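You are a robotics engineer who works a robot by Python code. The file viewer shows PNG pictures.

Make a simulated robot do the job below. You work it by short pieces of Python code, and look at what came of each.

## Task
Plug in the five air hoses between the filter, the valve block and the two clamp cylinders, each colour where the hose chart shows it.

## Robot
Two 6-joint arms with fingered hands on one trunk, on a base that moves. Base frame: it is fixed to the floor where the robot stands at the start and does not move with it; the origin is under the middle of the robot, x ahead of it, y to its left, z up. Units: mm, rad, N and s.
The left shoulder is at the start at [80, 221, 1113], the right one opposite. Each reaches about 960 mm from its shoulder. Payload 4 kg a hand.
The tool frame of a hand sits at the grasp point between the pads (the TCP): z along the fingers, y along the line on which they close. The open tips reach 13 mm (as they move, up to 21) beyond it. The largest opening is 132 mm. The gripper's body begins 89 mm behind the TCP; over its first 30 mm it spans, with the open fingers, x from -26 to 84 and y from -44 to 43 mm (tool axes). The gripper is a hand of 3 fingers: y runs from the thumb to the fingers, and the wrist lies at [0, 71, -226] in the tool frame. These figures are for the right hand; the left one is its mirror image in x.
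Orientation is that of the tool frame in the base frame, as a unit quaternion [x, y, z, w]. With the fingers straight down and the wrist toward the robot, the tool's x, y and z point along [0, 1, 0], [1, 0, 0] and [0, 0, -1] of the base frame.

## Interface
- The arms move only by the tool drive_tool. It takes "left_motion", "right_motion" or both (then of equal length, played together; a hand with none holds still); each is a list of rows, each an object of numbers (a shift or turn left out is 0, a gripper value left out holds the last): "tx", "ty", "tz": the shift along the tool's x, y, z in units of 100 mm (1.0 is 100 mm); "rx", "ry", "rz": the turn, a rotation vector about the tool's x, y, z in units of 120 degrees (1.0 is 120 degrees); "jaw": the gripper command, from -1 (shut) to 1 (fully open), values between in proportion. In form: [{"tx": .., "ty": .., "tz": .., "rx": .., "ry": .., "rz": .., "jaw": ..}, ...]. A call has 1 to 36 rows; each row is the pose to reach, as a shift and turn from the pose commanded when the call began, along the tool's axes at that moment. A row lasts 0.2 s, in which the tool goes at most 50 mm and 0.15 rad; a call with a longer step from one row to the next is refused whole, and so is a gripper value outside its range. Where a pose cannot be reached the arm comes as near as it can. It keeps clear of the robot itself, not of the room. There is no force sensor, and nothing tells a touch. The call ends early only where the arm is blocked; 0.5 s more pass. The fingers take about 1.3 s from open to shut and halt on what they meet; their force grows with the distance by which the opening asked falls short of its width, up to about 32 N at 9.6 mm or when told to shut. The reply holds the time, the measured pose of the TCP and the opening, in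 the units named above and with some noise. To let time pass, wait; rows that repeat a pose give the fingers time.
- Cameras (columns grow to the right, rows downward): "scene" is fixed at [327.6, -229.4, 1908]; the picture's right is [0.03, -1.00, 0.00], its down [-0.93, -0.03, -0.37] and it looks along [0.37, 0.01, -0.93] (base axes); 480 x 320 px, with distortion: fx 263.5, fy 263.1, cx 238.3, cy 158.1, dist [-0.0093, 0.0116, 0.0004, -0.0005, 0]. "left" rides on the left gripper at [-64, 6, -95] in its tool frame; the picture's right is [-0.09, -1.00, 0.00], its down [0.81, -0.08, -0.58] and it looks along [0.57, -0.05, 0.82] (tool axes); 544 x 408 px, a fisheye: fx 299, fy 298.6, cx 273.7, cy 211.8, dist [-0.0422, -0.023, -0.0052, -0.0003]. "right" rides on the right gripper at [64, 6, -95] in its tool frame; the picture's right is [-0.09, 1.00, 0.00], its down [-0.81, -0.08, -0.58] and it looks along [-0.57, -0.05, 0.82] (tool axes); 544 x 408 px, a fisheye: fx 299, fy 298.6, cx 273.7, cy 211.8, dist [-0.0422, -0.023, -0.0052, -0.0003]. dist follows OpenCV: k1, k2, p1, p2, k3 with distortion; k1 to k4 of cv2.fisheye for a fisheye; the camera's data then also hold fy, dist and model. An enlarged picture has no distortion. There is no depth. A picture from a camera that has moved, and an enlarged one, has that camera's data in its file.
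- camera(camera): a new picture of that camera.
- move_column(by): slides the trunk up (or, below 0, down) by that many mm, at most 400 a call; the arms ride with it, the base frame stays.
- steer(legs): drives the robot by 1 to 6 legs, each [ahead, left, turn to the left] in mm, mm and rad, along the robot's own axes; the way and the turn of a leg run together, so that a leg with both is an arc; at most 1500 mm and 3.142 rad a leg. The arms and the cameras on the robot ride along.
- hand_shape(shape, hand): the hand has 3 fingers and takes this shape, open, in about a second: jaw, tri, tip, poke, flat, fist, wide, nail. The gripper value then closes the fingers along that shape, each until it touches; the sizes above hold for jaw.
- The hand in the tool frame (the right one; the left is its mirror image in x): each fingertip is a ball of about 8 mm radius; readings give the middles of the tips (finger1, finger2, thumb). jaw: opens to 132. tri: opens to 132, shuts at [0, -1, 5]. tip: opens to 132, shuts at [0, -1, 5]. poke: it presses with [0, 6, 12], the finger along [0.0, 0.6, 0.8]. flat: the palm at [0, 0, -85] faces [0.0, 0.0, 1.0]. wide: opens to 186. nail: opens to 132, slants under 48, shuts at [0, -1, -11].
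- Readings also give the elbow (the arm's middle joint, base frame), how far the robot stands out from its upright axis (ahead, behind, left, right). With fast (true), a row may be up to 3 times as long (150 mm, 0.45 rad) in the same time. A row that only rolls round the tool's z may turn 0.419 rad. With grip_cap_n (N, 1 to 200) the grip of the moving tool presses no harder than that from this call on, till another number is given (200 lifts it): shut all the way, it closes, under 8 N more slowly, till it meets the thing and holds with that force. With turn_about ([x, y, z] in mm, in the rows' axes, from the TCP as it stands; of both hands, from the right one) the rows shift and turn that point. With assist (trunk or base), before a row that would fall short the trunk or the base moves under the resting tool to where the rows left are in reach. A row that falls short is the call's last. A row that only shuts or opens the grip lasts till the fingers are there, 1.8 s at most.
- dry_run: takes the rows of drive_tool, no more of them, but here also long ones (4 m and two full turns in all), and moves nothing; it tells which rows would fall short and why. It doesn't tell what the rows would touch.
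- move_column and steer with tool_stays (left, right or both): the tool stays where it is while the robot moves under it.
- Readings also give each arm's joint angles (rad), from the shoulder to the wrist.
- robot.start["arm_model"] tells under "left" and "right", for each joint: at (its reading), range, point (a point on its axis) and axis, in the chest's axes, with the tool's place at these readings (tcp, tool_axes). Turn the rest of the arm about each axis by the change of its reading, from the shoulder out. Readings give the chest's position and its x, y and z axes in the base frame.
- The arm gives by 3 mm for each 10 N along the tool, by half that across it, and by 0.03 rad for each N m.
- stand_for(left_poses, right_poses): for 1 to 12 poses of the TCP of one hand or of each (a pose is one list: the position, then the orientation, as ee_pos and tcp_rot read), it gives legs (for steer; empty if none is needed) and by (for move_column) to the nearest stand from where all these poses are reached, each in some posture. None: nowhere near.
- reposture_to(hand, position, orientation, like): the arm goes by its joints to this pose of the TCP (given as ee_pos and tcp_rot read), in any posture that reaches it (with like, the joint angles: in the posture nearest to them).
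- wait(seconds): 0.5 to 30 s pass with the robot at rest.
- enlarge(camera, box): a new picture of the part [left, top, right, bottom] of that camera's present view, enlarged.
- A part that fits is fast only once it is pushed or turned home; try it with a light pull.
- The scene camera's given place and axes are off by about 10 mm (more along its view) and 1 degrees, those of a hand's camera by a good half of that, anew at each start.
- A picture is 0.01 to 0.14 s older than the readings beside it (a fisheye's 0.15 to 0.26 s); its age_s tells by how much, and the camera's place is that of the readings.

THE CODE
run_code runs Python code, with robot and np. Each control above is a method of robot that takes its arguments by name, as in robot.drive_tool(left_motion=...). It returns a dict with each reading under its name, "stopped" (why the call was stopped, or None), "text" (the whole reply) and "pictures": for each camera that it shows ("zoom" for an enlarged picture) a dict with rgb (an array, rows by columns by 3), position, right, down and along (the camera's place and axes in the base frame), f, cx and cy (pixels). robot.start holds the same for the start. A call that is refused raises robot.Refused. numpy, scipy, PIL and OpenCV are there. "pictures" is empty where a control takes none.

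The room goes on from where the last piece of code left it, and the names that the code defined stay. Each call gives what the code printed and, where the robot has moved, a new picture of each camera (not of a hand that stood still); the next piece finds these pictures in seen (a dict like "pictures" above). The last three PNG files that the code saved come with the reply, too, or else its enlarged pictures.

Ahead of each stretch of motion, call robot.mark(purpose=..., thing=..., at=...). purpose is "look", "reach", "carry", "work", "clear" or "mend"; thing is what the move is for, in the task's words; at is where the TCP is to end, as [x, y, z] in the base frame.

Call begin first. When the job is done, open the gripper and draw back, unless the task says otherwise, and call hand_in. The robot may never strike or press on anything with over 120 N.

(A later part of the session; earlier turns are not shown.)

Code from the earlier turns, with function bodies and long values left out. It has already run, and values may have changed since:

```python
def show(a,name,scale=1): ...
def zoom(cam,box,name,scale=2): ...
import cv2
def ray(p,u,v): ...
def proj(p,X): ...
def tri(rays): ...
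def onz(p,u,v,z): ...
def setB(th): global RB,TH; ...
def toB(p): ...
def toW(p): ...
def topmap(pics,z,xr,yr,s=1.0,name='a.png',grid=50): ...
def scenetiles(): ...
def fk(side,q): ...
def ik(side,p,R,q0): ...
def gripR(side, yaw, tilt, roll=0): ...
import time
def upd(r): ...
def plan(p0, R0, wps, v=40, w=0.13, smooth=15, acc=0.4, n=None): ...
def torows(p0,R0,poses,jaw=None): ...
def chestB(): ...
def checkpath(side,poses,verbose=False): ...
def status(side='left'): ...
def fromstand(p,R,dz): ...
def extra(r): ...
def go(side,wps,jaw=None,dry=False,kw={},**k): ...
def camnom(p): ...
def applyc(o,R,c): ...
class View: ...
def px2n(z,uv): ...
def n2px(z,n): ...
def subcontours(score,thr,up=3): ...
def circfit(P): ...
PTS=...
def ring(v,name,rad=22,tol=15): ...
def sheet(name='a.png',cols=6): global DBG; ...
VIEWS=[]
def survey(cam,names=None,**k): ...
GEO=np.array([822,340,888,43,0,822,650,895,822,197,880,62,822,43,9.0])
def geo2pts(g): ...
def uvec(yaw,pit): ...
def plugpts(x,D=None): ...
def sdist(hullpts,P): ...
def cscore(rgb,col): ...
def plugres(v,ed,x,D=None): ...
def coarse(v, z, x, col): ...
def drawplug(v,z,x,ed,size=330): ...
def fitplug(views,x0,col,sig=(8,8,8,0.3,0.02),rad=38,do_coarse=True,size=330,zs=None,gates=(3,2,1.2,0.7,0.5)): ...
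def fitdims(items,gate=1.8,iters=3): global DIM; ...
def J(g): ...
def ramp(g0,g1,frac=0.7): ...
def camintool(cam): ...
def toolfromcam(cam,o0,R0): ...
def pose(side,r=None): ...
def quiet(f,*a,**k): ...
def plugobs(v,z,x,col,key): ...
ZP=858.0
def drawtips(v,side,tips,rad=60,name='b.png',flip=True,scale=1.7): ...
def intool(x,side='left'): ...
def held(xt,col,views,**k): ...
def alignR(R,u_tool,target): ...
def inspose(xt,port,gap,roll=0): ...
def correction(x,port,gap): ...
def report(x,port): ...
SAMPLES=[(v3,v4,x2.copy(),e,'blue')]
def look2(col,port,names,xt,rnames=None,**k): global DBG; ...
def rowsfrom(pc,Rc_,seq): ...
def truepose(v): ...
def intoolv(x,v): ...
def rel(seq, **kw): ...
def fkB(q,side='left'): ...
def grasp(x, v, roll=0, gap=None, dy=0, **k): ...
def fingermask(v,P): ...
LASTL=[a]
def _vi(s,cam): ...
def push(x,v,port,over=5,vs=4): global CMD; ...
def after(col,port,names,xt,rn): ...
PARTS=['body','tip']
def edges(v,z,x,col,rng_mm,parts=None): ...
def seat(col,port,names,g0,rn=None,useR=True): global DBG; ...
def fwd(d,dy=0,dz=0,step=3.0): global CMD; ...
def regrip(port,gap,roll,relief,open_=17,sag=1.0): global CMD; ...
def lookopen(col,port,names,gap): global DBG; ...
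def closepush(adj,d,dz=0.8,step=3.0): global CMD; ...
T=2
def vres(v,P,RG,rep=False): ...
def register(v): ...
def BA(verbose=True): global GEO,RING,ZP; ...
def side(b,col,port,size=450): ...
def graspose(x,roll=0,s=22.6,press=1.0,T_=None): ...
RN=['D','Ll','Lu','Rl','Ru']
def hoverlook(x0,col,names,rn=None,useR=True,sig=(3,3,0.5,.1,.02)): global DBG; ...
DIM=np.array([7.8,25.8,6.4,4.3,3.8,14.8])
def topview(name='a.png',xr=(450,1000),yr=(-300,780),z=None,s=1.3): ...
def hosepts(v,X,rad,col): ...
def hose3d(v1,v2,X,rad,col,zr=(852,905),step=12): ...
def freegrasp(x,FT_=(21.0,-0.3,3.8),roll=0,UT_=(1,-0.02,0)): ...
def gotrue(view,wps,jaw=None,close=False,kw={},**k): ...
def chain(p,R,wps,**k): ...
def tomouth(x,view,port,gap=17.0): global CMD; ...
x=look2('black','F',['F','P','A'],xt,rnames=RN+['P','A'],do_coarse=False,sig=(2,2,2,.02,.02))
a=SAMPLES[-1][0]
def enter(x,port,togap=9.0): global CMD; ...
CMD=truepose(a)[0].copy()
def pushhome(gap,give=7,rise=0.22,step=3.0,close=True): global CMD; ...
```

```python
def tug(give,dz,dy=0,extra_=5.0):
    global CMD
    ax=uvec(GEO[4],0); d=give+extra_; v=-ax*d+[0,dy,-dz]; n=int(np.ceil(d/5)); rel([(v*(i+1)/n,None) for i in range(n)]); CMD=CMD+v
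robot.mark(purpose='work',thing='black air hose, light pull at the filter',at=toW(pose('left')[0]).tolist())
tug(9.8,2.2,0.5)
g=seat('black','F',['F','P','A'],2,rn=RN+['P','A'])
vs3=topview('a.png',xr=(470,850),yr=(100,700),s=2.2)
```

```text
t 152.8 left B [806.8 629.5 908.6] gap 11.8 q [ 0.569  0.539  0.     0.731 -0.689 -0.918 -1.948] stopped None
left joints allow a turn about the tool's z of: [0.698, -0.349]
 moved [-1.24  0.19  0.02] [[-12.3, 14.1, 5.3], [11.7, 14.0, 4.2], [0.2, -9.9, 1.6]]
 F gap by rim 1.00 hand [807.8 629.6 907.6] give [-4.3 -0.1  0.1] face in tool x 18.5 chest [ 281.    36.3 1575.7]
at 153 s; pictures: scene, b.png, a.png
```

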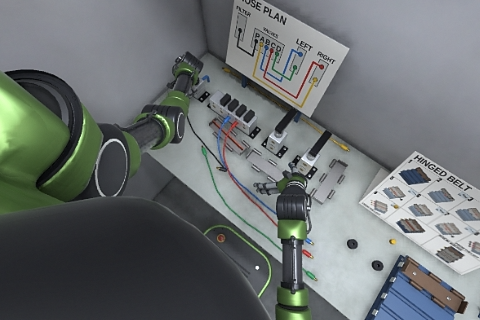

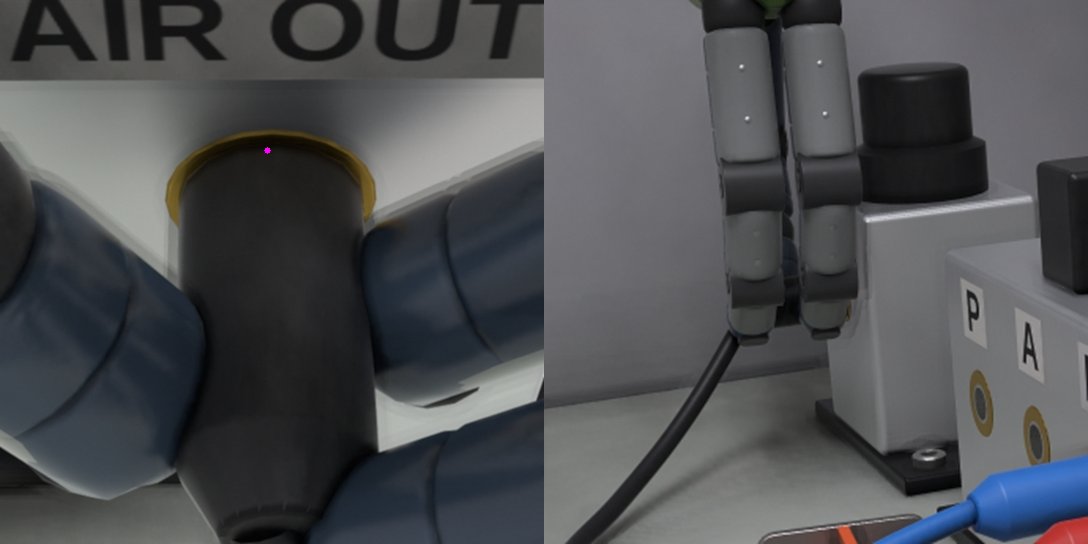

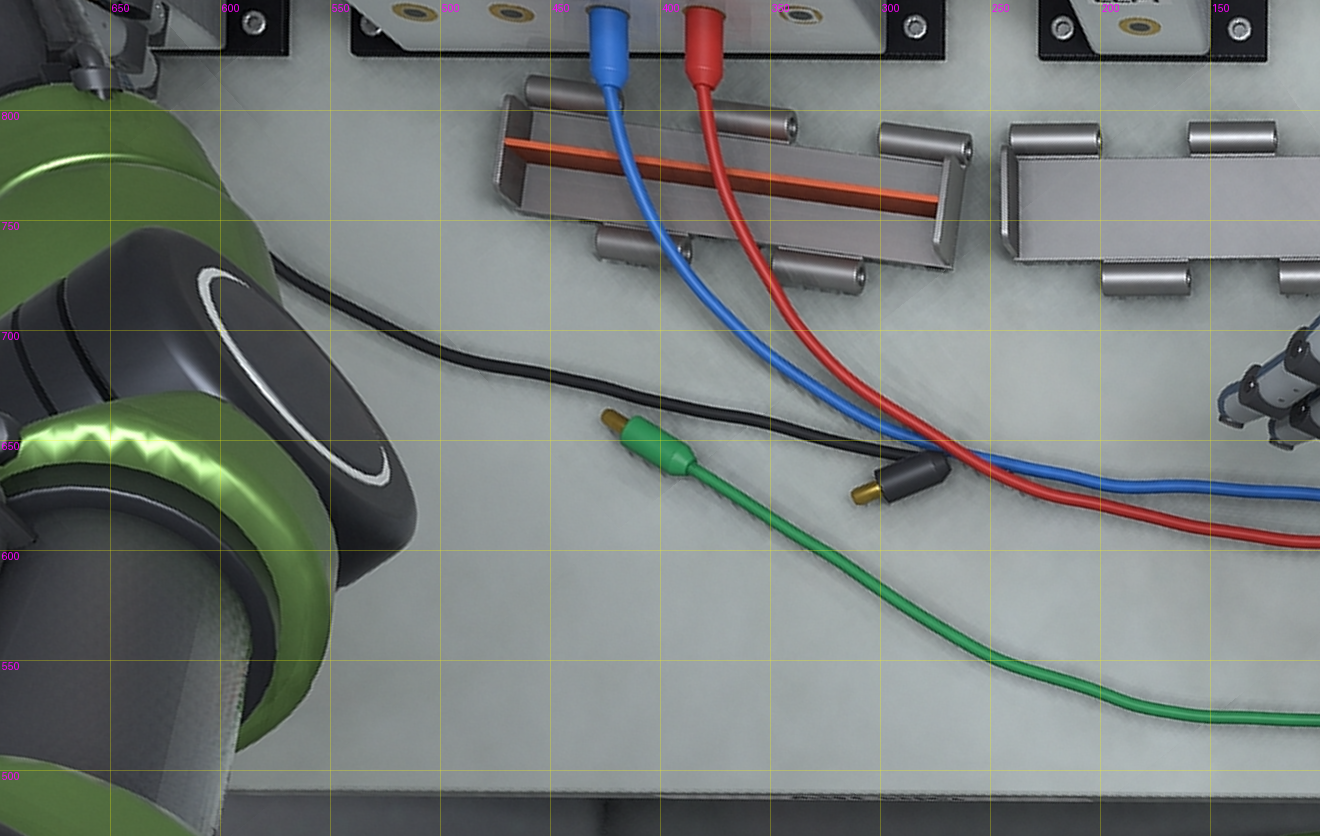

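```python
DBG=[]; b=quiet(survey,'right',RN+['P','A'],tol=10); quiet(register,b); DBG=[]
xg,e=fitplug([vs3,b],[656,414,ZP,np.radians(57),0],'green',size=400,sig=(8,8,1,.2,.02)); DBG=[]
robot.mark(purpose='clear',thing='black air hose plug in the filter',at=toW([800,630,945]).tolist())
rel([([2.5,0,0],J(23))])
pg,Rg=graspose(xg,s=40,roll=0); ph=pg+[0,0,26]; Rh=gripR('left',np.degrees(xg[3]),T,-4)
p,R=pose('left')
wps=[(p+[-8,0,32],R,16),((715,520,950),gripR('left',28,T,-4)),(ph+[8,14,22],Rh),(ph,Rh,12)]
ps,q=chain(p,R,wps+[(pg,Rg)],v=40,w=0.14,smooth=8)
robot.mark(purpose='reach',thing='green air hose, left plug',at=toW(pg).tolist())
r=go('left',wps,v=40,w=0.14,smooth=8,jaw=J(24)); time.sleep(0.8)
x,a=hoverlook(xg,'green',['A','P','D'],rn=RN+['P','A'])
b=[v for v in VIEWS if v.cam=='right'][-1]; DBG=[]; side(b,'black','F'); sheet('b.png',cols=1)
```

```text
green face [654.17 412.91 859.75] yaw 58.7 pitch -0.1 sd [0.12 0.25 0.16] [0.3 0.4] n [139, 76] rms [0.32, 0.17]
t 154.1 left B [805.9 629.9 907.2] gap 24.3 q [ 0.567  0.546  0.     0.716 -0.695 -0.915 -1.939] stopped None
left joints allow a turn about the tool's z of: [0.698, -0.349]
 moved [-0.96  0.46 -1.34] [[-12.3, 20.1, 5.9], [12.2, 20.2, 4.6], [-0.4, -21.3, 4.4]]
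16 0.103 [ 0.202 -0.045  0.     1.408 -0.506 -1.853 -0.773]
t 158.3 left B [632.6 378.9 891. ] gap 24.3 q [ 0.236 -0.108  0.     1.567 -0.48  -1.866 -0.836] stopped None
left joints allow a turn about the tool's z of: [2.094, -0.349]
 rows 15 err [-1.   0.6 -1.2] rot [ 0.001 -0.003 -0.007]
 reg left ['D'] [-0.81  0.24 -0.75] [-0.4 -1.9 -0.2] cost 0.8
green face [654.22 413.32 859.62] yaw 58.4 pitch 0.5 sd [0.09 0.14 0.18] [0.2 0.4] n [69, 26] rms [0.62, 0.32]
 in tool [39.516 -3.092 33.614] [ 1.    -0.001  0.029]
black face [826.7  626.74 907.  ] yaw -0.1 pitch 0.5 sd [0.27 0.29 0.12] [1.1 0.4] n [105] rms [0.25]
 F: face gap 0.36; tip off y 0.04 z -0.03; face off y -0.01 z -0.15; yaw 0.2 pitch 0.5
at 158 s; pictures: scene, left, a.png, b.png
```

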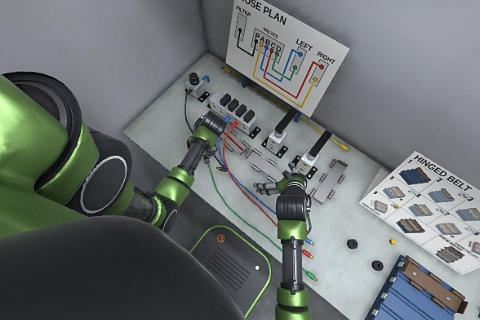

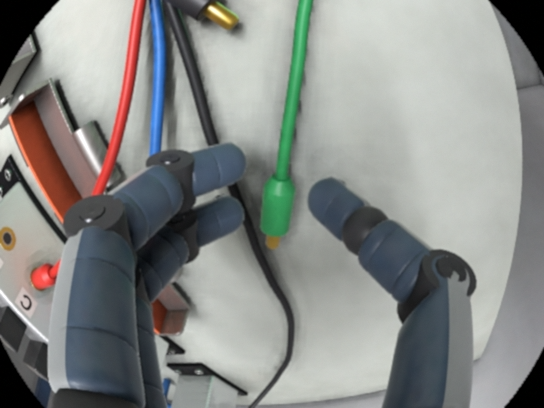

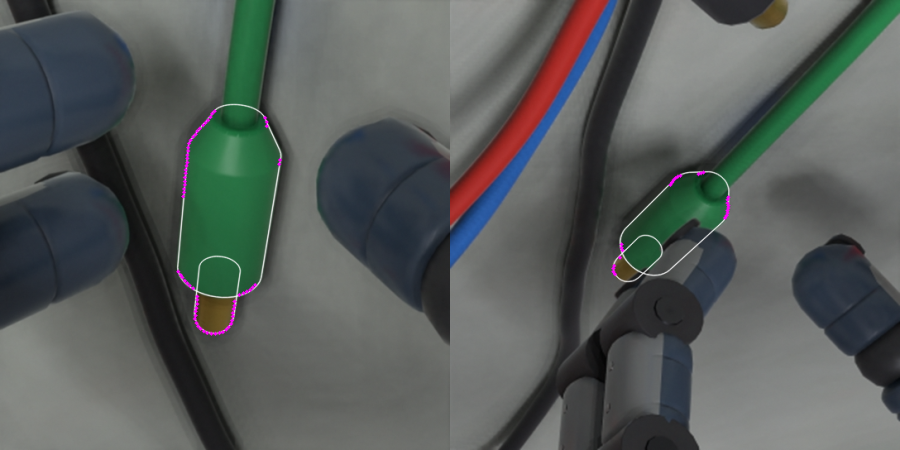

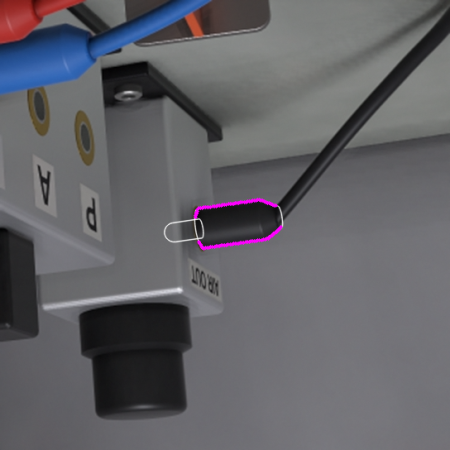

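```python
def rawn(v,uv):
    p=v.pic; K=np.array([[p['f'],0,p['cx']],[0,p['fy'],p['cy']],[0,0,1.]]); return cv2.fisheye.undistortPoints(np.array([[uv]],float),K,np.array(p['dist'],float))[0,0]
def onplane(v,n,z):
    o,d=v.ray(n); return o+d*(z-o[2])/d[2]
u=uvec(x[3],0); lt=np.array([u[1],-u[0],0])
for uv in((178,30),(190,70),(205,120),(235,190),(252,232),(272,275)):
    P=onplane(a,rawn(a,uv),854.3); print(P.round(1),'s %.1f right %.1f'%(-(P-x[:3])@u,(P-x[:3])@lt))
```

```text
[647.2 299.3 854.3] s 100.8 right 53.8
[652.1 319.9 854.3] s 80.6 right 47.1
[658.6 345.2 854.3] s 55.7 right 39.4
[664.9 386.  854.3] s 17.7 right 23.5
[670.5 415.1 854.3] s -10.1 right 12.9
[676.4 453.3 854.3] s -45.6 right -2.1
at 158 s; pictures: none, as the robot has not moved
```

```python
x[4]=0; x[2]=ZP
def gp(s,left,press): 
    p_,R_=graspose(x,s=s,press=press); return p_-lt*left,R_
P1=gp(43,5,-1.0); P2=gp(37,17,-1.0); P3=gp(20,22,-0.5)
gotrue(a,[(P1[0]+[0,0,10],P1[1]),(P1[0],P1[1],6),(P2[0],P2[1],6),(P3[0],P3[1],6)],v=12,w=0.05,smooth=1.5); time.sleep(0.8)
xg=x.copy(); xg[:3]-=lt*19
a=quiet(survey,'left',['D','A','P'],tol=10); register(a); DBG=[]
x,e=fitplug([a],xg,'green',size=500,sig=(6,6,0.5,.3,.01),do_coarse=True); print(' in tool',*intoolv(x,a)); sheet('a.png',cols=1)
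```

```text
t 160.9 left B [624.3 408.1 867.9] gap 24.3 q [ 0.293 -0.056  0.     1.429 -0.543 -1.817 -0.859] stopped None
left joints allow a turn about the tool's z of: [1.92, -0.698]
[[-12.3, 20.1, 5.9], [12.2, 20.2, 4.6], [-0.4, -21.3, 4.4]] 11
 reg left [] [0. 0. 0.] [0. 0. 0.] cost 0.0
green face [640.98 429.84 859.16] yaw 66.8 pitch 0.9 sd [0.17 0.29 0.34] [0.2 0.4] n [56] rms [0.95]
 in tool [26.917  2.988  9.647] [ 0.99  -0.141  0.017]
at 161 s; pictures: scene, left, a.png
```

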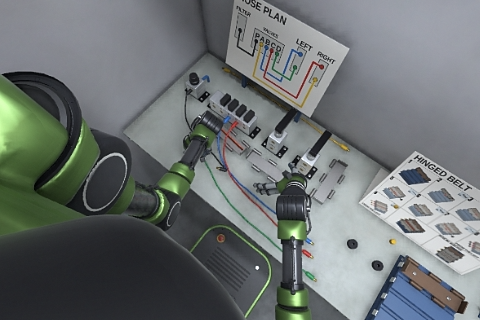

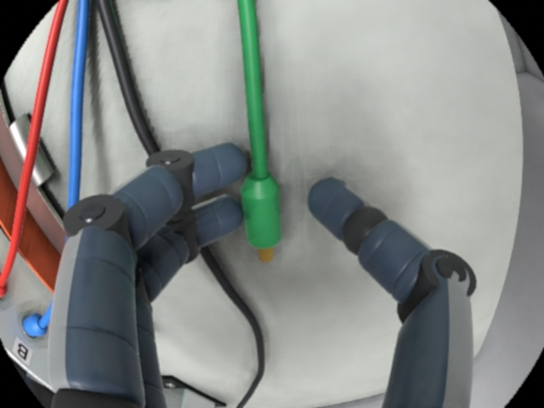

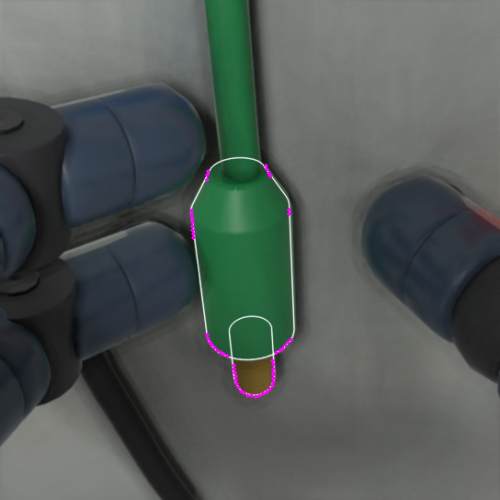

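```python
x[4]=0; pg,Rg=graspose(x,s=18.0,press=1.3,roll=-1.5); pg=pg-Rg[:,1]*1.0
gotrue(a,[(pg+[0,0,2],Rg),(pg,Rg,3)],v=5,w=0.06,smooth=1,close=True,kw=dict(grip_cap_n=8))
p,R=pose('left')
robot.mark(purpose='carry',thing='green air hose, left plug to valve port D',at=toW([782,323,910]).tolist())
r=go('left',[(p+[0,0,30],gripR('left',64,T,-5))],v=8); print(r['left_fingertips'])
XT0=(np.array([19.0,-0.5,7.6]),np.array([0.999,-0.04,0.02]))
a=View('left'); DBG=[]
x,xt=held(XT0,'green',[a],do_coarse=False,sig=(1.5,1.5,1.5,.05,.02)); sheet('a.png',cols=1)
```

```text
t 163.4 left B [632.7 413.4 865. ] gap 12.9 q [ 0.325 -0.016  0.     1.381 -0.478 -1.845 -0.756] stopped None
left joints allow a turn about the tool's z of: [2.094, -3.84]
[[-11.8, 14.7, 5.1], [11.8, 14.2, 4.5], [0.3, -13.0, 4.4]] 7
t 165.1 left B [634.4 414.1 893.7] gap 13.0 q [ 0.347 -0.077  0.     1.546 -0.475 -1.857 -0.845] stopped None
left joints allow a turn about the tool's z of: [2.094, -0.349]
 rows 6 err [ 1.7  0.7 -1.4] rot [ 0.005 -0.004  0.002]
[[-12.3, 13.3, 4.5], [11.8, 14.2, 4.5], [0.3, -13.0, 4.4]]
green face [642.7  429.81 887.61] yaw 65.9 pitch 2.8 sd [0.2  0.39 0.47] [0.2 0.6] n [54] rms [0.7]
 in tool [17.47  0.08  6.8 ] [ 1.    -0.027 -0.01 ]
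at 165 s; pictures: scene, left, a.png
```

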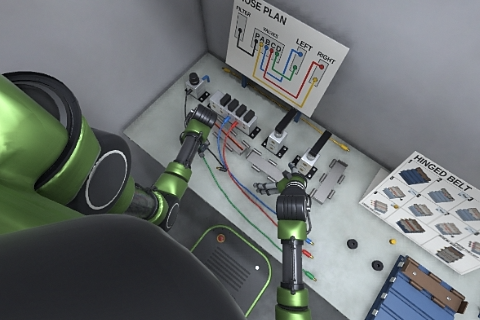

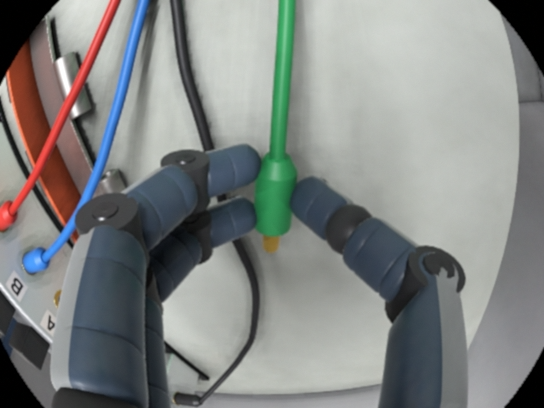

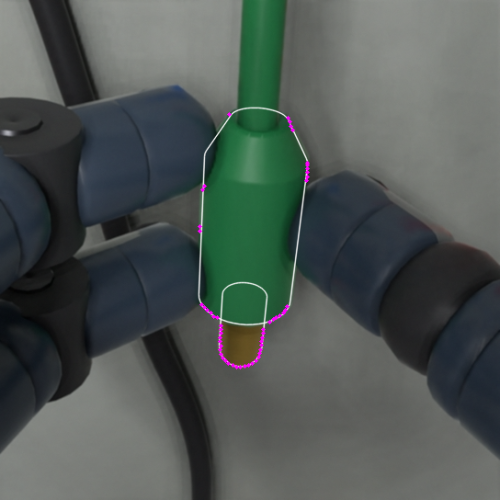

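```python
pD,RD=inspose(xt,'D',24,roll=8); pD=pD+[0,0,0.5]; p,R=pose('left')
wps=[((650,395,975),gripR('left',50,14,-14)),((715,320,1000),gripR('left',18,10,-2)),((760,315,945),gripR('left',3,3,6)),(pD+[-14,0,6],RD,14),(pD+[-7,0,0],RD,8),(pD,RD,5)]
ps,q=chain(p,R,wps,v=34,w=0.13,smooth=7)
r=go('left',wps,v=34,w=0.13,smooth=7); print(r['left_fingertips']); time.sleep(1.0)
RN=['Ll','Lu','Rl','Ru']
x=look2('green','D',['P','A','D','Ll'],xt,rnames=RN+['D'],do_coarse=False,sig=(3,3,3,.05,.03)); print(intoolv(x,SAMPLES[-1][0]))
```

```text
17 0.163 [-0.102  0.178  0.     1.232 -0.837 -1.513 -1.428]
t 169.0 left B [784.  320.8 910.1] gap 12.5 q [-0.106  0.164  0.     1.265 -0.831 -1.524 -1.436] stopped None
left joints allow a turn about the tool's z of: [1.396, -1.047]
 rows 17 err [ 0.2 -1.8  0.5] rot [-0.006 -0.002 -0.002]
[[-12.3, 13.3, 4.5], [11.8, 14.2, 4.5], [0.3, -13.0, 4.4]]
 reg left ['P', 'A', 'D', 'Ll'] [ 0.78 -0.36 -0.07] [ 0.4  1.5 -0.2] cost 1.4
 reg right ['Ll', 'Lu', 'Rl', 'Ru', 'D'] [0.06 0.88 1.9 ] [ 0.4 -1.  -0.8] cost 2.7
green face [799.3  322.61 904.76] yaw 2.5 pitch -1.2 sd [0.29 0.1  0.37] [0.3 0.9] n [34, 5] rms [1.05, 0.4]
 D: face gap 25.94; tip off y 0.26 z 2.42; face off y -0.39 z 2.68; yaw 2.9 pitch -1.2
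 in tool [15.246 -1.556  5.414] [ 0.997 -0.075  0.019]
(array([15.71 , -0.632,  5.23 ]), array([ 0.997, -0.074,  0.018]))
at 169 s; pictures: scene, left, a.png
```

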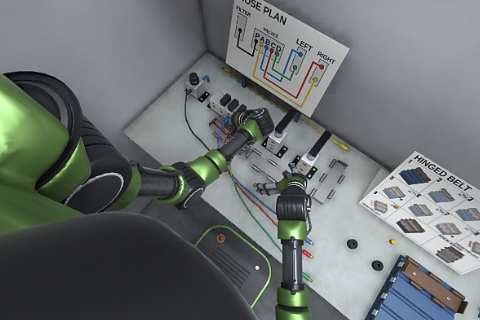

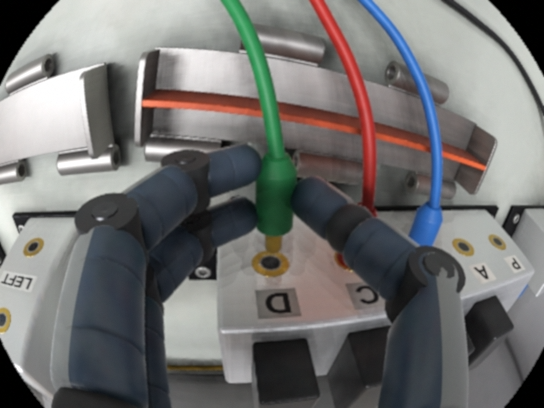

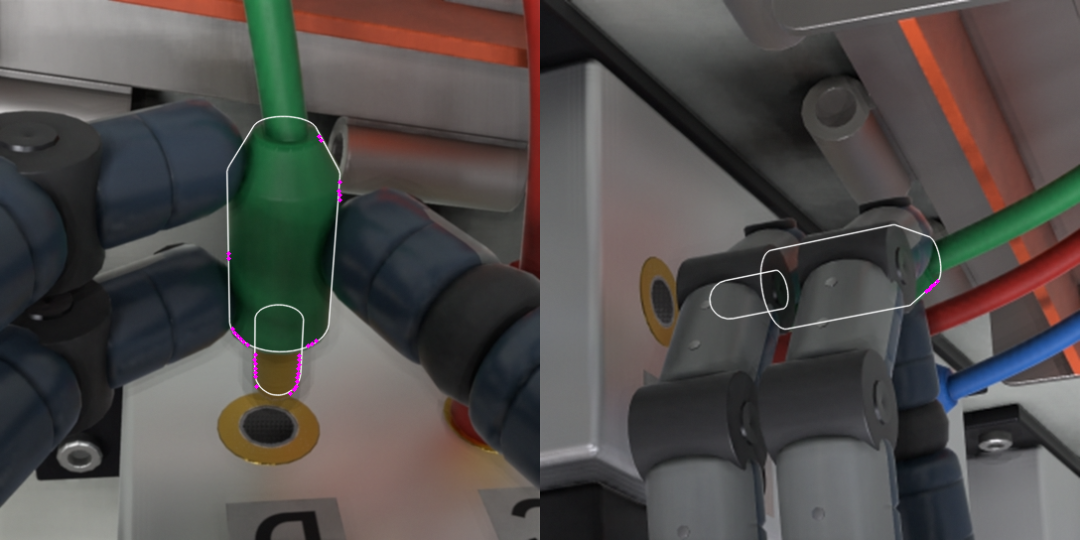

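```python
DIM=DIM*0.989
def look1(col,port,names,xt,sig=(1.5,1.5,0.7,.03,.015)):
    global DBG
    a=quiet(survey,'left',names,tol=6,rad=16); register(a); DBG=[]
    p,R=truepose(a); u=R@xt[1]; x0=np.r_[p+R@xt[0],np.arctan2(u[1],u[0]),np.arcsin(u[2])]
    x,e=fitplug([a],x0,col,size=544,sig=sig,do_coarse=False); report(x,port); xt=intoolv(x,a); print(' true in tool',xt[0].round(2),xt[1].round(3))
    z=a.zoom(PTS[port]-[8,0,0],18); show(np.hstack([DBG[0][::-1,::-1],cv2.resize(z['rgb'][::-1,::-1],(544,544))]),'a.png'); DBG=[]
    return x,a
xt=(np.array([16.3,-0.5,5.6]),np.array([0.998,-0.06,0.0]))
x,a=look1('green','D',['P','A','D','Ll'],xt)
robot.mark(purpose='work',thing='green air hose, push into valve port D',at=toW(pD+[24,0,0]).tolist())
xt=tomouth(x,a,'D')
x,a=look1('green','D',['P','A','D','Ll'],xt)
```

```text
reg left ['P', 'A', 'D', 'Ll'] [ 0.78 -0.36 -0.07] [ 0.4  1.5 -0.2] cost 1.4
green face [800.05 322.71 904.21] yaw 1.9 pitch 0.2 sd [0.48 0.13 0.54] [0.3 0.7] n [34] rms [1.1]
 D: face gap 25.18; tip off y 0.21 z 2.16; face off y -0.29 z 2.13; yaw 2.2 pitch 0.2
 true in tool [16.47 -0.68  5.79] [ 0.998 -0.066 -0.006]
t 170.1 left B [791.5 322.2 909.3] gap 12.5 q [-0.103  0.178  0.     1.241 -0.834 -1.492 -1.457] stopped None
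left joints allow a turn about the tool's z of: [1.222, -1.396]
 reg left ['P', 'A', 'D', 'Ll'] [ 0.44 -0.41  0.98] [ 0.6 -0.  -1.2] cost 2.0
green face [808.83 323.29 902.89] yaw 0.1 pitch 1.4 sd [0.55 0.15 0.6 ] [0.4 0.7] n [29] rms [1.01]
 D: face gap 16.41; tip off y 0.44 z 1.13; face off y 0.34 z 0.81; yaw 0.4 pitch 1.4
 true in tool [17.13 -0.9   5.44] [ 0.997 -0.071 -0.03 ]
at 171 s; pictures: scene, left, a.png
```

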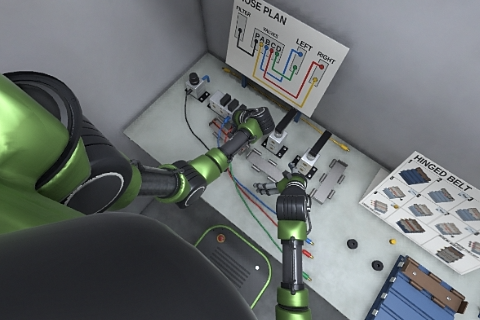

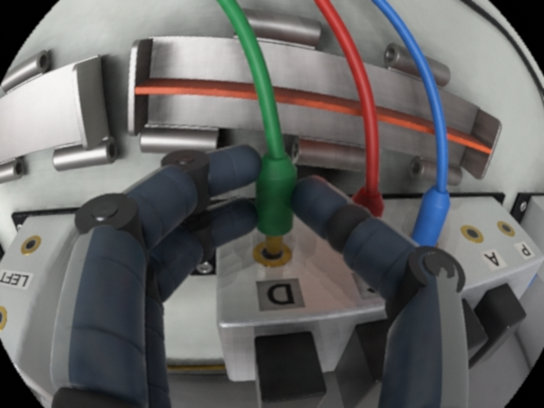

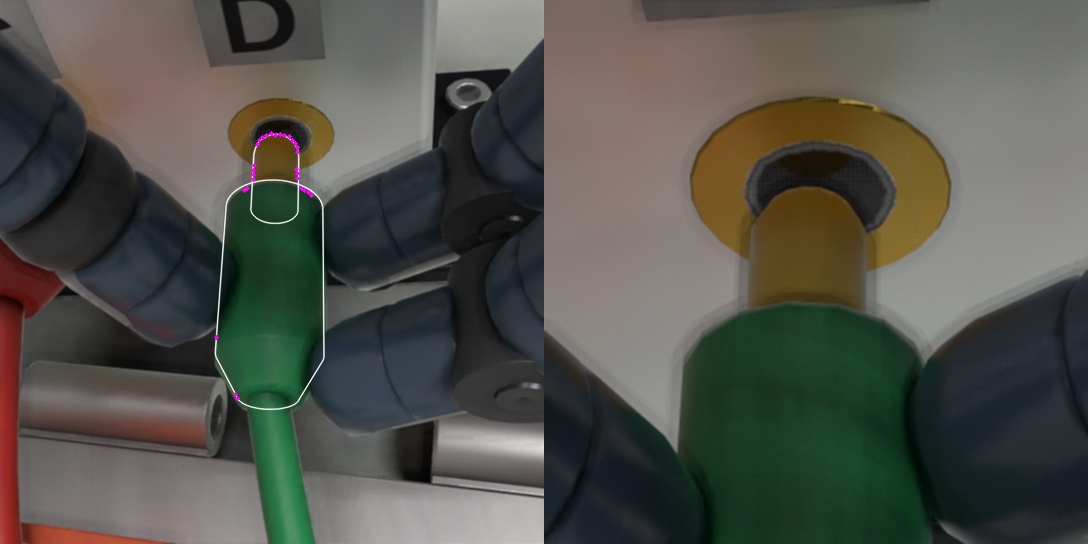

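```python
CMD=truepose(a)[0].copy()
enter(x,'D',6.5)
g=seat('green','D',['P','A','D','Ll'],8,useR=False)
```

```text
t 172.1 left B [798.7 322.7 908. ] gap 12.4 q [-0.103  0.208  0.     1.199 -0.834 -1.484 -1.449] stopped None
left joints allow a turn about the tool's z of: [1.222, -4.712]
 moved [ 7.16  0.44 -1.45] [[-12.3, 13.3, 4.5], [12.2, 13.4, 5.0], [0.3, -13.0, 4.4]]
 D gap by rim 10.50 hand [799.1 322.  907. ] give [2.5 0.3 0.3] face in tool x 15.6 chest [ 277.8   36.9 1574.5]
at 172 s; pictures: scene, left, b.png
```

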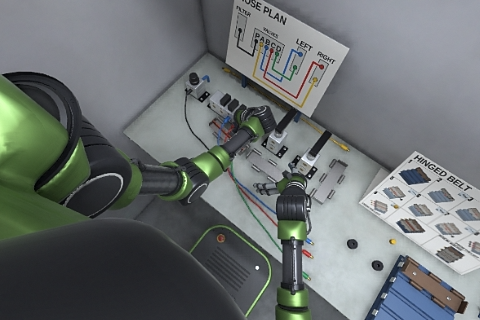

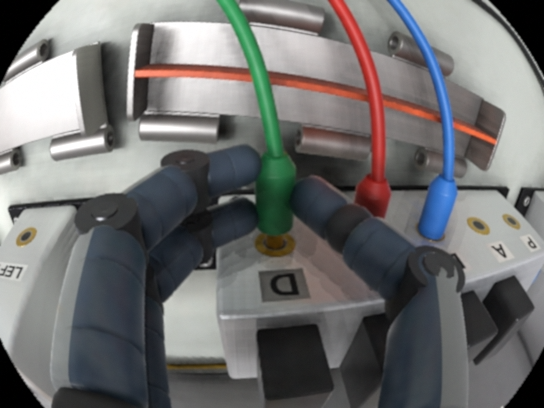

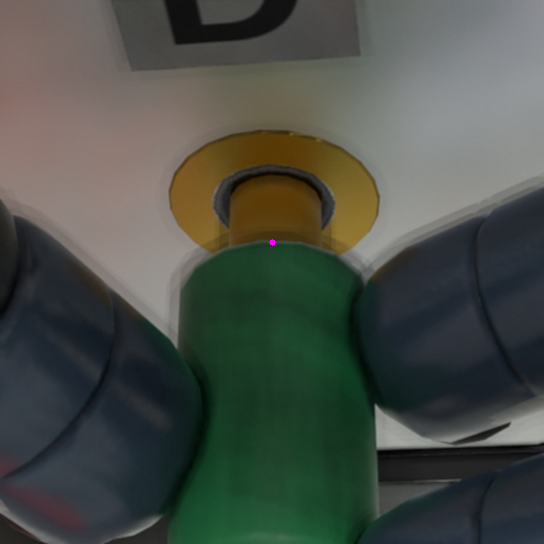

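```python
fwd(5.0,step=2.5)
g=seat('green','D',['P','A','D','Ll'],7,useR=False)
UT=np.array([0.996,-0.085,0.03]); UT/=np.linalg.norm(UT); FT=np.array([22.8,-0.3,4.2])
if g<8.2:
    robot.mark(purpose='work',thing='green air hose plug, grip lower to push it home in port D',at=toW([797,324,905]).tolist())
    regrip('D',g-1,8,float((CMD-truepose(LASTL[0])[0])[0])+1.5,sag=0.5)
    x,a=lookopen('green','D',['P','A','D','Ll'],g-1)
```

```text
t 172.9 left B [803.4 322.8 907.7] gap 12.1 q [-0.101  0.222  0.     1.175 -0.836 -1.48  -1.445] stopped None
left joints allow a turn about the tool's z of: [1.222, -4.712]
 moved [ 4.64  0.11 -0.28] [[-12.3, 13.3, 4.5], [12.0, 13.9, 4.6], [-0.4, -12.1, 3.8]]
 D gap by rim 8.50 hand [801.5 322.  906.6] give [5.1 0.3 0.7] face in tool x 15.2 chest [ 277.5   36.8 1574.6]
at 173 s; pictures: scene, left, b.png
```

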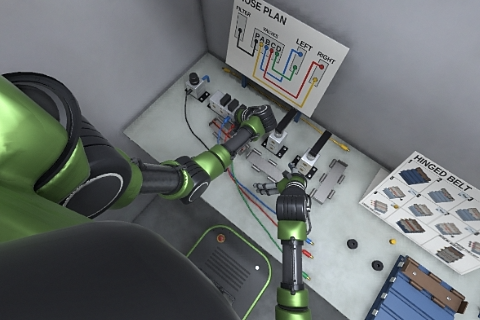

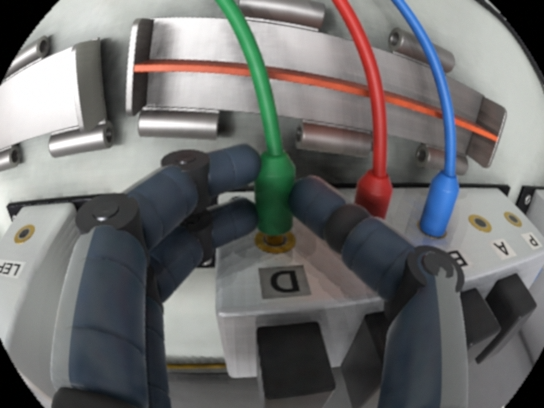

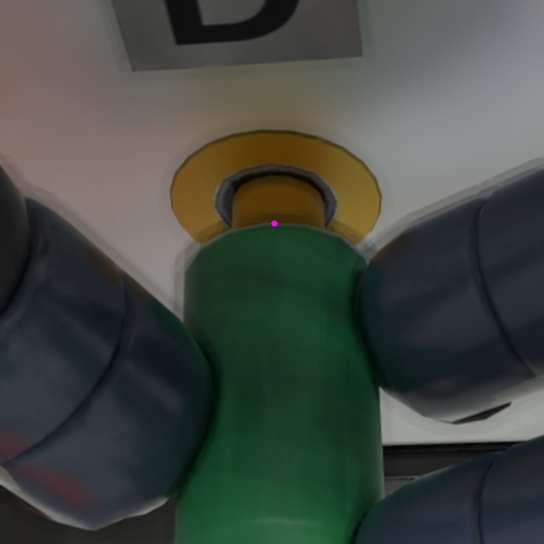

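```python
robot.mark(purpose='work',thing='green air hose plug, grip lower to push it home in port D',at=toW([796,324,905]).tolist())
regrip('D',7.5,8,5.1+1.0,sag=0.5)
x,a=lookopen('green','D',['P','A','D','Ll'],7.5)
```

```text
t 174.3 left B [793.9 323.6 906.1] gap 15.3 q [-0.103  0.159  0.     1.255 -0.85  -1.44  -1.447] stopped None
left joints allow a turn about the tool's z of: [1.222, -4.712]
[[-12.3, 16.1, 5.0], [12.6, 15.6, 4.5], [0.2, -16.3, 4.8]]
 reg left ['P', 'A', 'D', 'Ll'] [0.17 0.45 1.05] [-0.1  1.8 -2.5] cost 2.9
green face [818.23 322.63 901.51] yaw 1.9 pitch 1.7 sd [0.33 0.31 0.29] [0.8 0.8] n [7] rms [0.53]
 D: face gap 7.00; tip off y 0.24 z -0.18; face off y -0.26 z -0.57; yaw 2.2 pitch 1.7
 in tool [23.255 -0.161  4.769] [ 0.992 -0.129  0.012] axis at x=0 [0.    2.863 4.49 ] give [-0.   0.1 -0.4]
at 174 s; pictures: scene, left, a.png
```

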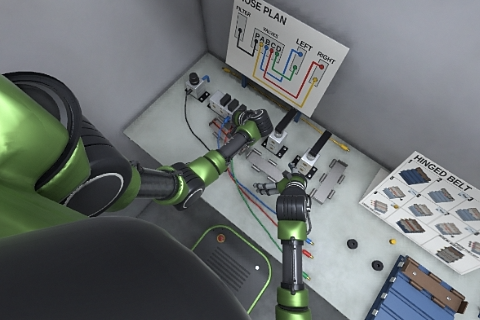

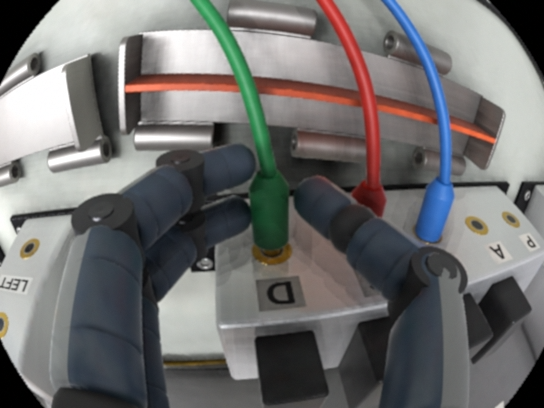

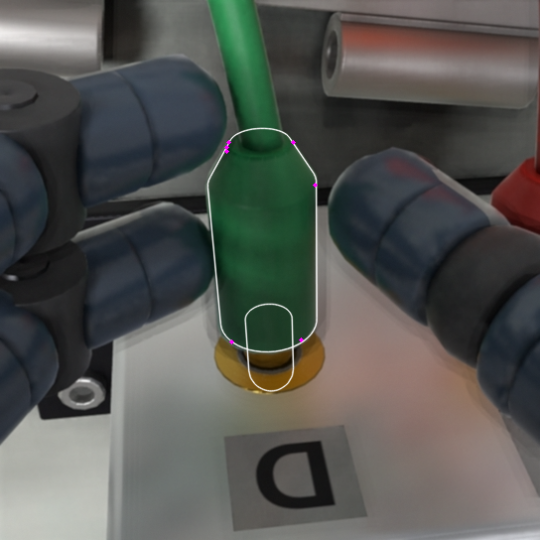

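```python
def closepush(adj,gap,give=9,lift=1.0,rise=0.22,step=3.0):
    global CMD
    g=np.array(adj,float); ax=uvec(GEO[4],0); d=gap+give; n=int(np.ceil(d/step)); seq=[(g,None),(g,-1)] if np.abs(g).max()>0 else [(g,-1)]
    for i in range(n):
        s=d*(i+1)/n; seq.append((g+ax*s+[0,0,lift+rise*min(s,give)],None))
    rel(seq,grip_cap_n=200); CMD=CMD+seq[-1][0]
CMD=truepose(a)[0].copy()
robot.mark(purpose='work',thing='green air hose, push home in valve port D',at=toW([803,324,905]).tolist())
closepush([1.0,0,-1.5],7.0,give=9,lift=0.8)
g=seat('green','D',['P','A','D','Ll'],6,useR=False)
```

```text
t 176.4 left B [799.7 324.1 904.7] gap 11.4 q [-0.099  0.194  0.     1.204 -0.85  -1.443 -1.449] stopped None
left joints allow a turn about the tool's z of: [1.222, -4.712]
 moved [ 5.8   0.5  -1.41] [[-11.9, 11.4, 6.3], [11.6, 14.1, 3.7], [-0.5, -11.5, 2.7]]
 D gap by rim 5.10 hand [799.1 325.3 905. ] give [12.8 -1.3  1.9] face in tool x 21.1 chest [ 273.8   35.3 1574.9]
at 176 s; pictures: scene, left, b.png
```

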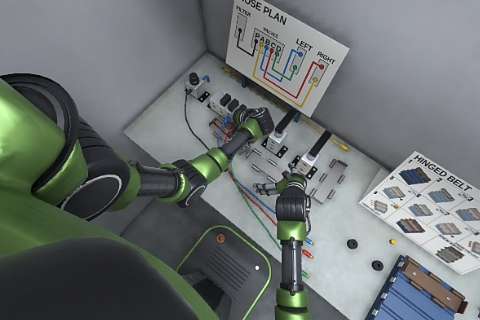

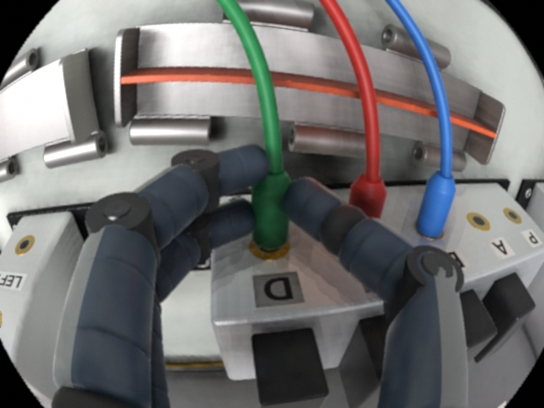

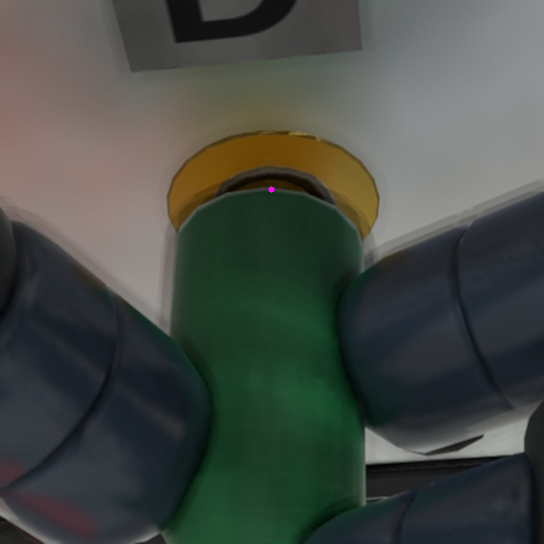

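```python
def tilt(col,port,gap):
    global DBG
    a=LASTL[0]; DBG=[]; PARTS[:]=['body']
    x,e=fitplug([a],np.r_[PTS[port]-uvec(GEO[4],0)*gap,GEO[4],0.0],col,sig=(2,0.4,0.3,.05,.04),do_coarse=False,size=540,gates=(1.5,1.0,0.7,0.5)); PARTS[:]=['body','tip']; sheet('a.png',cols=1); report(x,port); print(' in tool',*intoolv(x,a)); return x
_cs=cscore
def cscore(rgb,col):
    if col=='green':
        im=cv2.GaussianBlur(rgb.astype(np.float32),(0,0),1.0); R,G,B=im[...,0],im[...,1],im[...,2]; return (G-np.maximum(R,B*0.95))/(R+G+B+15)/0.17
    return _cs(rgb,col)
x=tilt('green','D',4.1)
```

```text
green face [820.03 322.85 901.98] yaw -2.7 pitch -0.4 sd [0.35 0.09 0.26] [0.3 2. ] n [36] rms [0.7]
 D: face gap 5.20; tip off y -0.58 z -0.18; face off y -0.03 z -0.10; yaw -2.4 pitch -0.4
 in tool [21.047  0.849  3.02 ] [ 0.999 -0.045  0.018]
at 176 s; pictures: a.png
```

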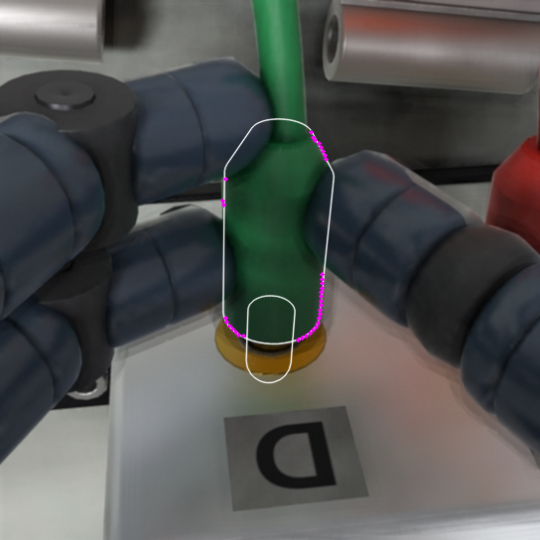

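```python
rel([([0,-1.2,0.4],None),([0.5,-2.2,0.8],None),([1.5,-2.2,0.8],None)]); CMD=CMD+[1.5,-2.2,0.8]
g=seat('green','D',['P','A','D','Ll'],5,useR=False); x=tilt('green','D',max(g-1,0))
```

```text
t 177.2 left B [803.3 323.4 906. ] gap 11.3 q [-0.103  0.202  0.     1.196 -0.85  -1.445 -1.443] stopped None
left joints allow a turn about the tool's z of: [1.222, -4.712]
 moved [ 3.62 -0.73  1.21] [[-11.9, 11.4, 6.3], [11.5, 12.9, 3.6], [-0.5, -11.5, 2.7]]
 D gap by rim -0.70 hand [803.3 324.2 905.4] give [10.1 -2.4  2.3] face in tool x 22.6 chest [ 275.6   35.4 1574.9]
green face [824.53 322.56 901.88] yaw -1.2 pitch 0.1 sd [0.35 0.08 0.25] [0.2 2. ] n [40] rms [0.57]
 D: face gap 0.70; tip off y -0.48 z -0.17; face off y -0.29 z -0.20; yaw -0.8 pitch 0.1
 in tool [21.258  0.143  3.689] [ 0.997 -0.072  0.014]
at 177 s; pictures: scene, left, b.png, a.png
```

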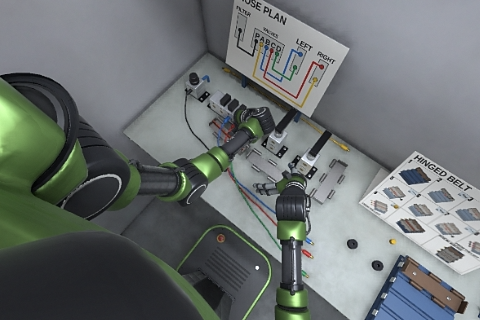

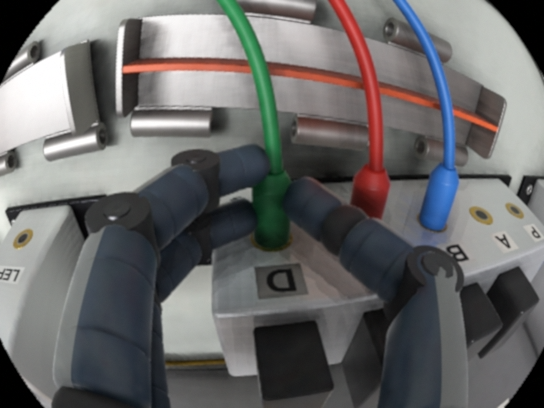

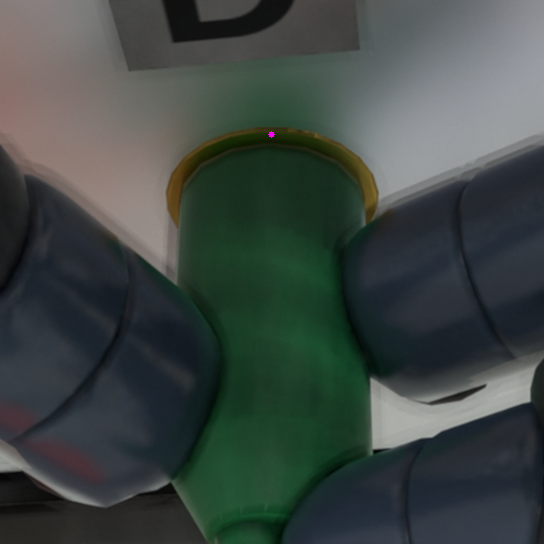

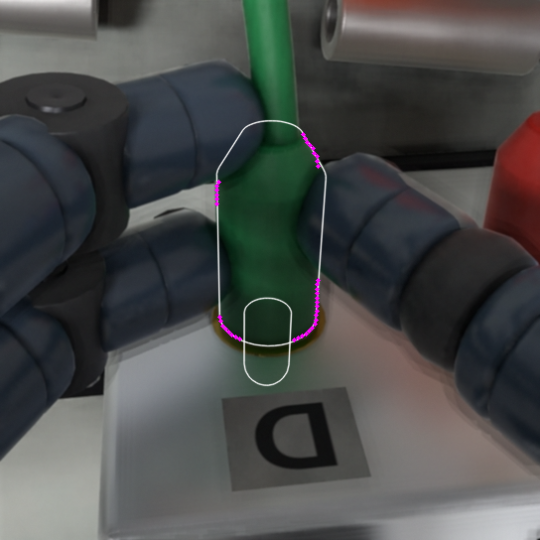

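```python
def settle_tug(give,dy,dz,more=1.5,pull=3.0):
    global CMD
    ax=uvec(GEO[4],0); v=-ax*(give+pull)+[0,-dy,-dz]; n=int(np.ceil((give+pull+more)/5)); s0=ax*more
    rel(([(s0,None)] if more else [])+[(s0+(v-s0)*(i+1)/n,None) for i in range(n)]); CMD=CMD+v
robot.mark(purpose='work',thing='green air hose, seat and light pull at port D',at=toW(pose('left')[0]).tolist())
settle_tug(10.1,-2.2,2.0)
g=seat('green','D',['P','A','D','Ll'],2,useR=False)
vs3=topview('a.png',xr=(470,850),yr=(-280,700),s=1.4)
```

```text
t 178.6 left B [802.7 323.8 905.4] gap 11.3 q [-0.101  0.175  0.     1.234 -0.852 -1.436 -1.442] stopped None
left joints allow a turn about the tool's z of: [1.222, -4.712]
 moved [-0.58  0.42 -0.54] [[-11.9, 11.4, 6.3], [12.1, 14.4, 3.9], [-0.5, -11.5, 2.7]]
 D gap by rim -0.70 hand [802.7 324.2 905.5] give [-2.4 -0.2  0.3] face in tool x 23.2 chest [ 278.8   36.5 1575.5]
at 179 s; pictures: scene, b.png, a.png
```

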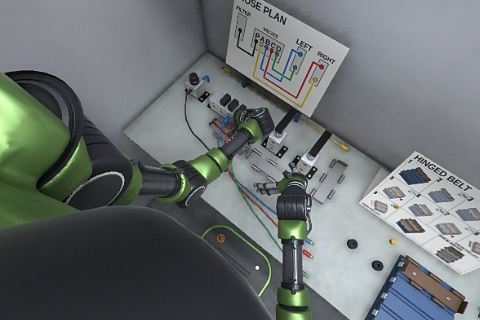

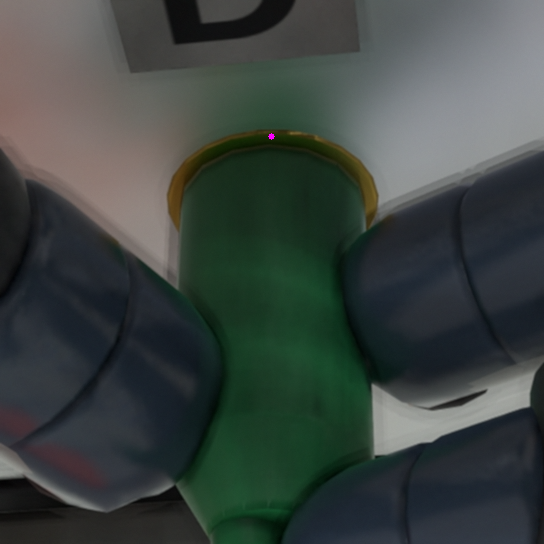

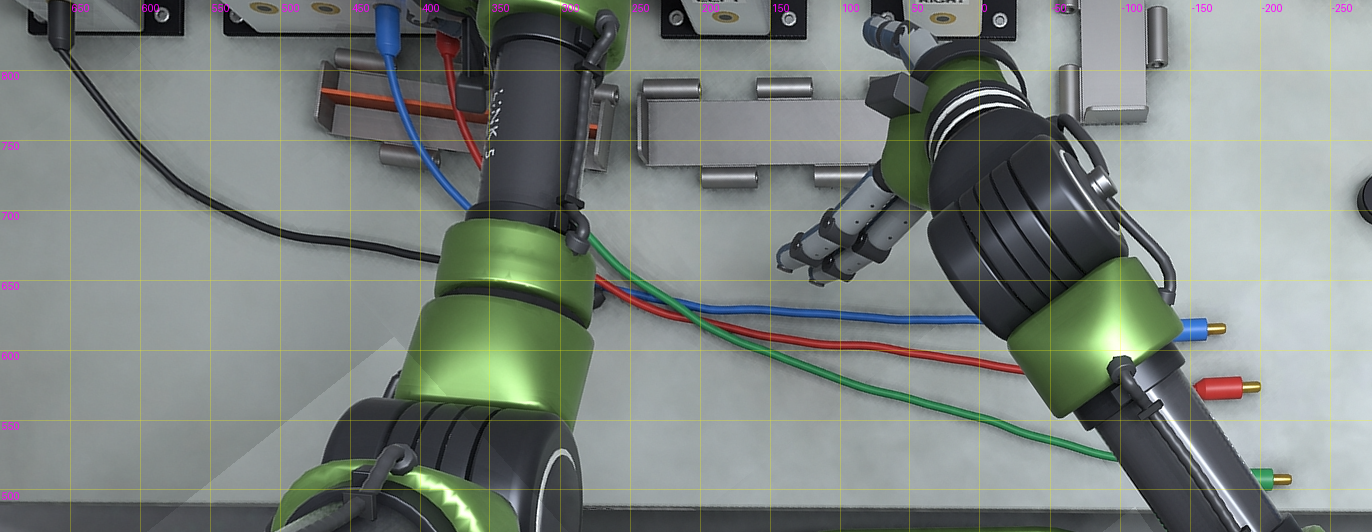

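```python
robot.mark(purpose='clear',thing='green air hose plug in port D',at=toW([797,324,940]).tolist())
rel([([1.5,0,0],J(18))])
H=hose3d(vs3,[v for v in VIEWS if v.cam=='right'][-1],[725,565,865],60,'black',zr=(852,900)) if False else None
p,R=pose('left'); R45=gripR('left',42,0,0); A0=np.array([722,562,868.5]); A1=np.array([628,640,868.0])
wps=[(p+[-6,0,34],R,16),((745,480,945),gripR('left',25,2,0)),(A0+[0,0,28],R45),(A0+[0,0,22],R45,10)]
ps,q=chain(p,R,wps+[(A0,R45),(A1,R45)],v=40,w=0.14,smooth=8)
robot.mark(purpose='reach',thing='black air hose, to unfold its free plug',at=toW(A0).tolist())
r=go('left',wps,v=40,w=0.14,smooth=8,jaw=lambda n:[None]*4+[J(30)]*(n-4)); time.sleep(0.6)
a=quiet(survey,'left',['P','A'],tol=10); register(a); b=quiet(survey,'right',RN+['P','A'],tol=10); quiet(register,b); DBG=[]
side(b,'green','D'); sheet('b.png',cols=1)
p,R=truepose(a); d=a.pic['rgb'].copy()
for t in([-12,23,7],[12,23,7],[0,-23,7]):
    uv,_=a.rawpx(A0+R45@np.array(t,float)); cv2.circle(d,(int(uv[0]),int(uv[1])),16,(255,255,0),1)
show(d,'a.png',1.5)
```

```text
t 179.6 left B [800.2 324.7 905.3] gap 18.2 q [-0.103  0.175  0.     1.232 -0.85  -1.436 -1.442] stopped None
left joints allow a turn about the tool's z of: [1.222, -4.712]
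 moved [-2.59  0.86 -0.14] [[-13.1, 17.7, 5.9], [12.0, 18.0, 5.7], [0.6, -18.3, 3.8]]
15 0.425 [ 0.773  0.297  0.     0.983 -0.727 -1.313 -1.425]
t 182.5 left B [723.2 562.4 891.8] gap 28.2 q [ 0.525  0.346  0.     0.991 -0.679 -1.51  -1.278] stopped None
left joints allow a turn about the tool's z of: [1.396, -4.538]
 rows 12 err [1.2 0.4 1.3] rot [-0.004 -0.003 -0.   ]
 reg left ['P'] [ 0.55 -0.8  -1.38] [ 0.5 -0.6  0.6] cost 1.5
green face [824.81 322.72 902.14] yaw -0.4 pitch 1.5 sd [0.26 0.27 0.14] [1.  0.5] n [103] rms [0.73]
 D: face gap 0.43; tip off y -0.15 z 0.39; face off y -0.13 z 0.06; yaw -0.1 pitch 1.5
at 182 s; pictures: scene, left, b.png, a.png
```

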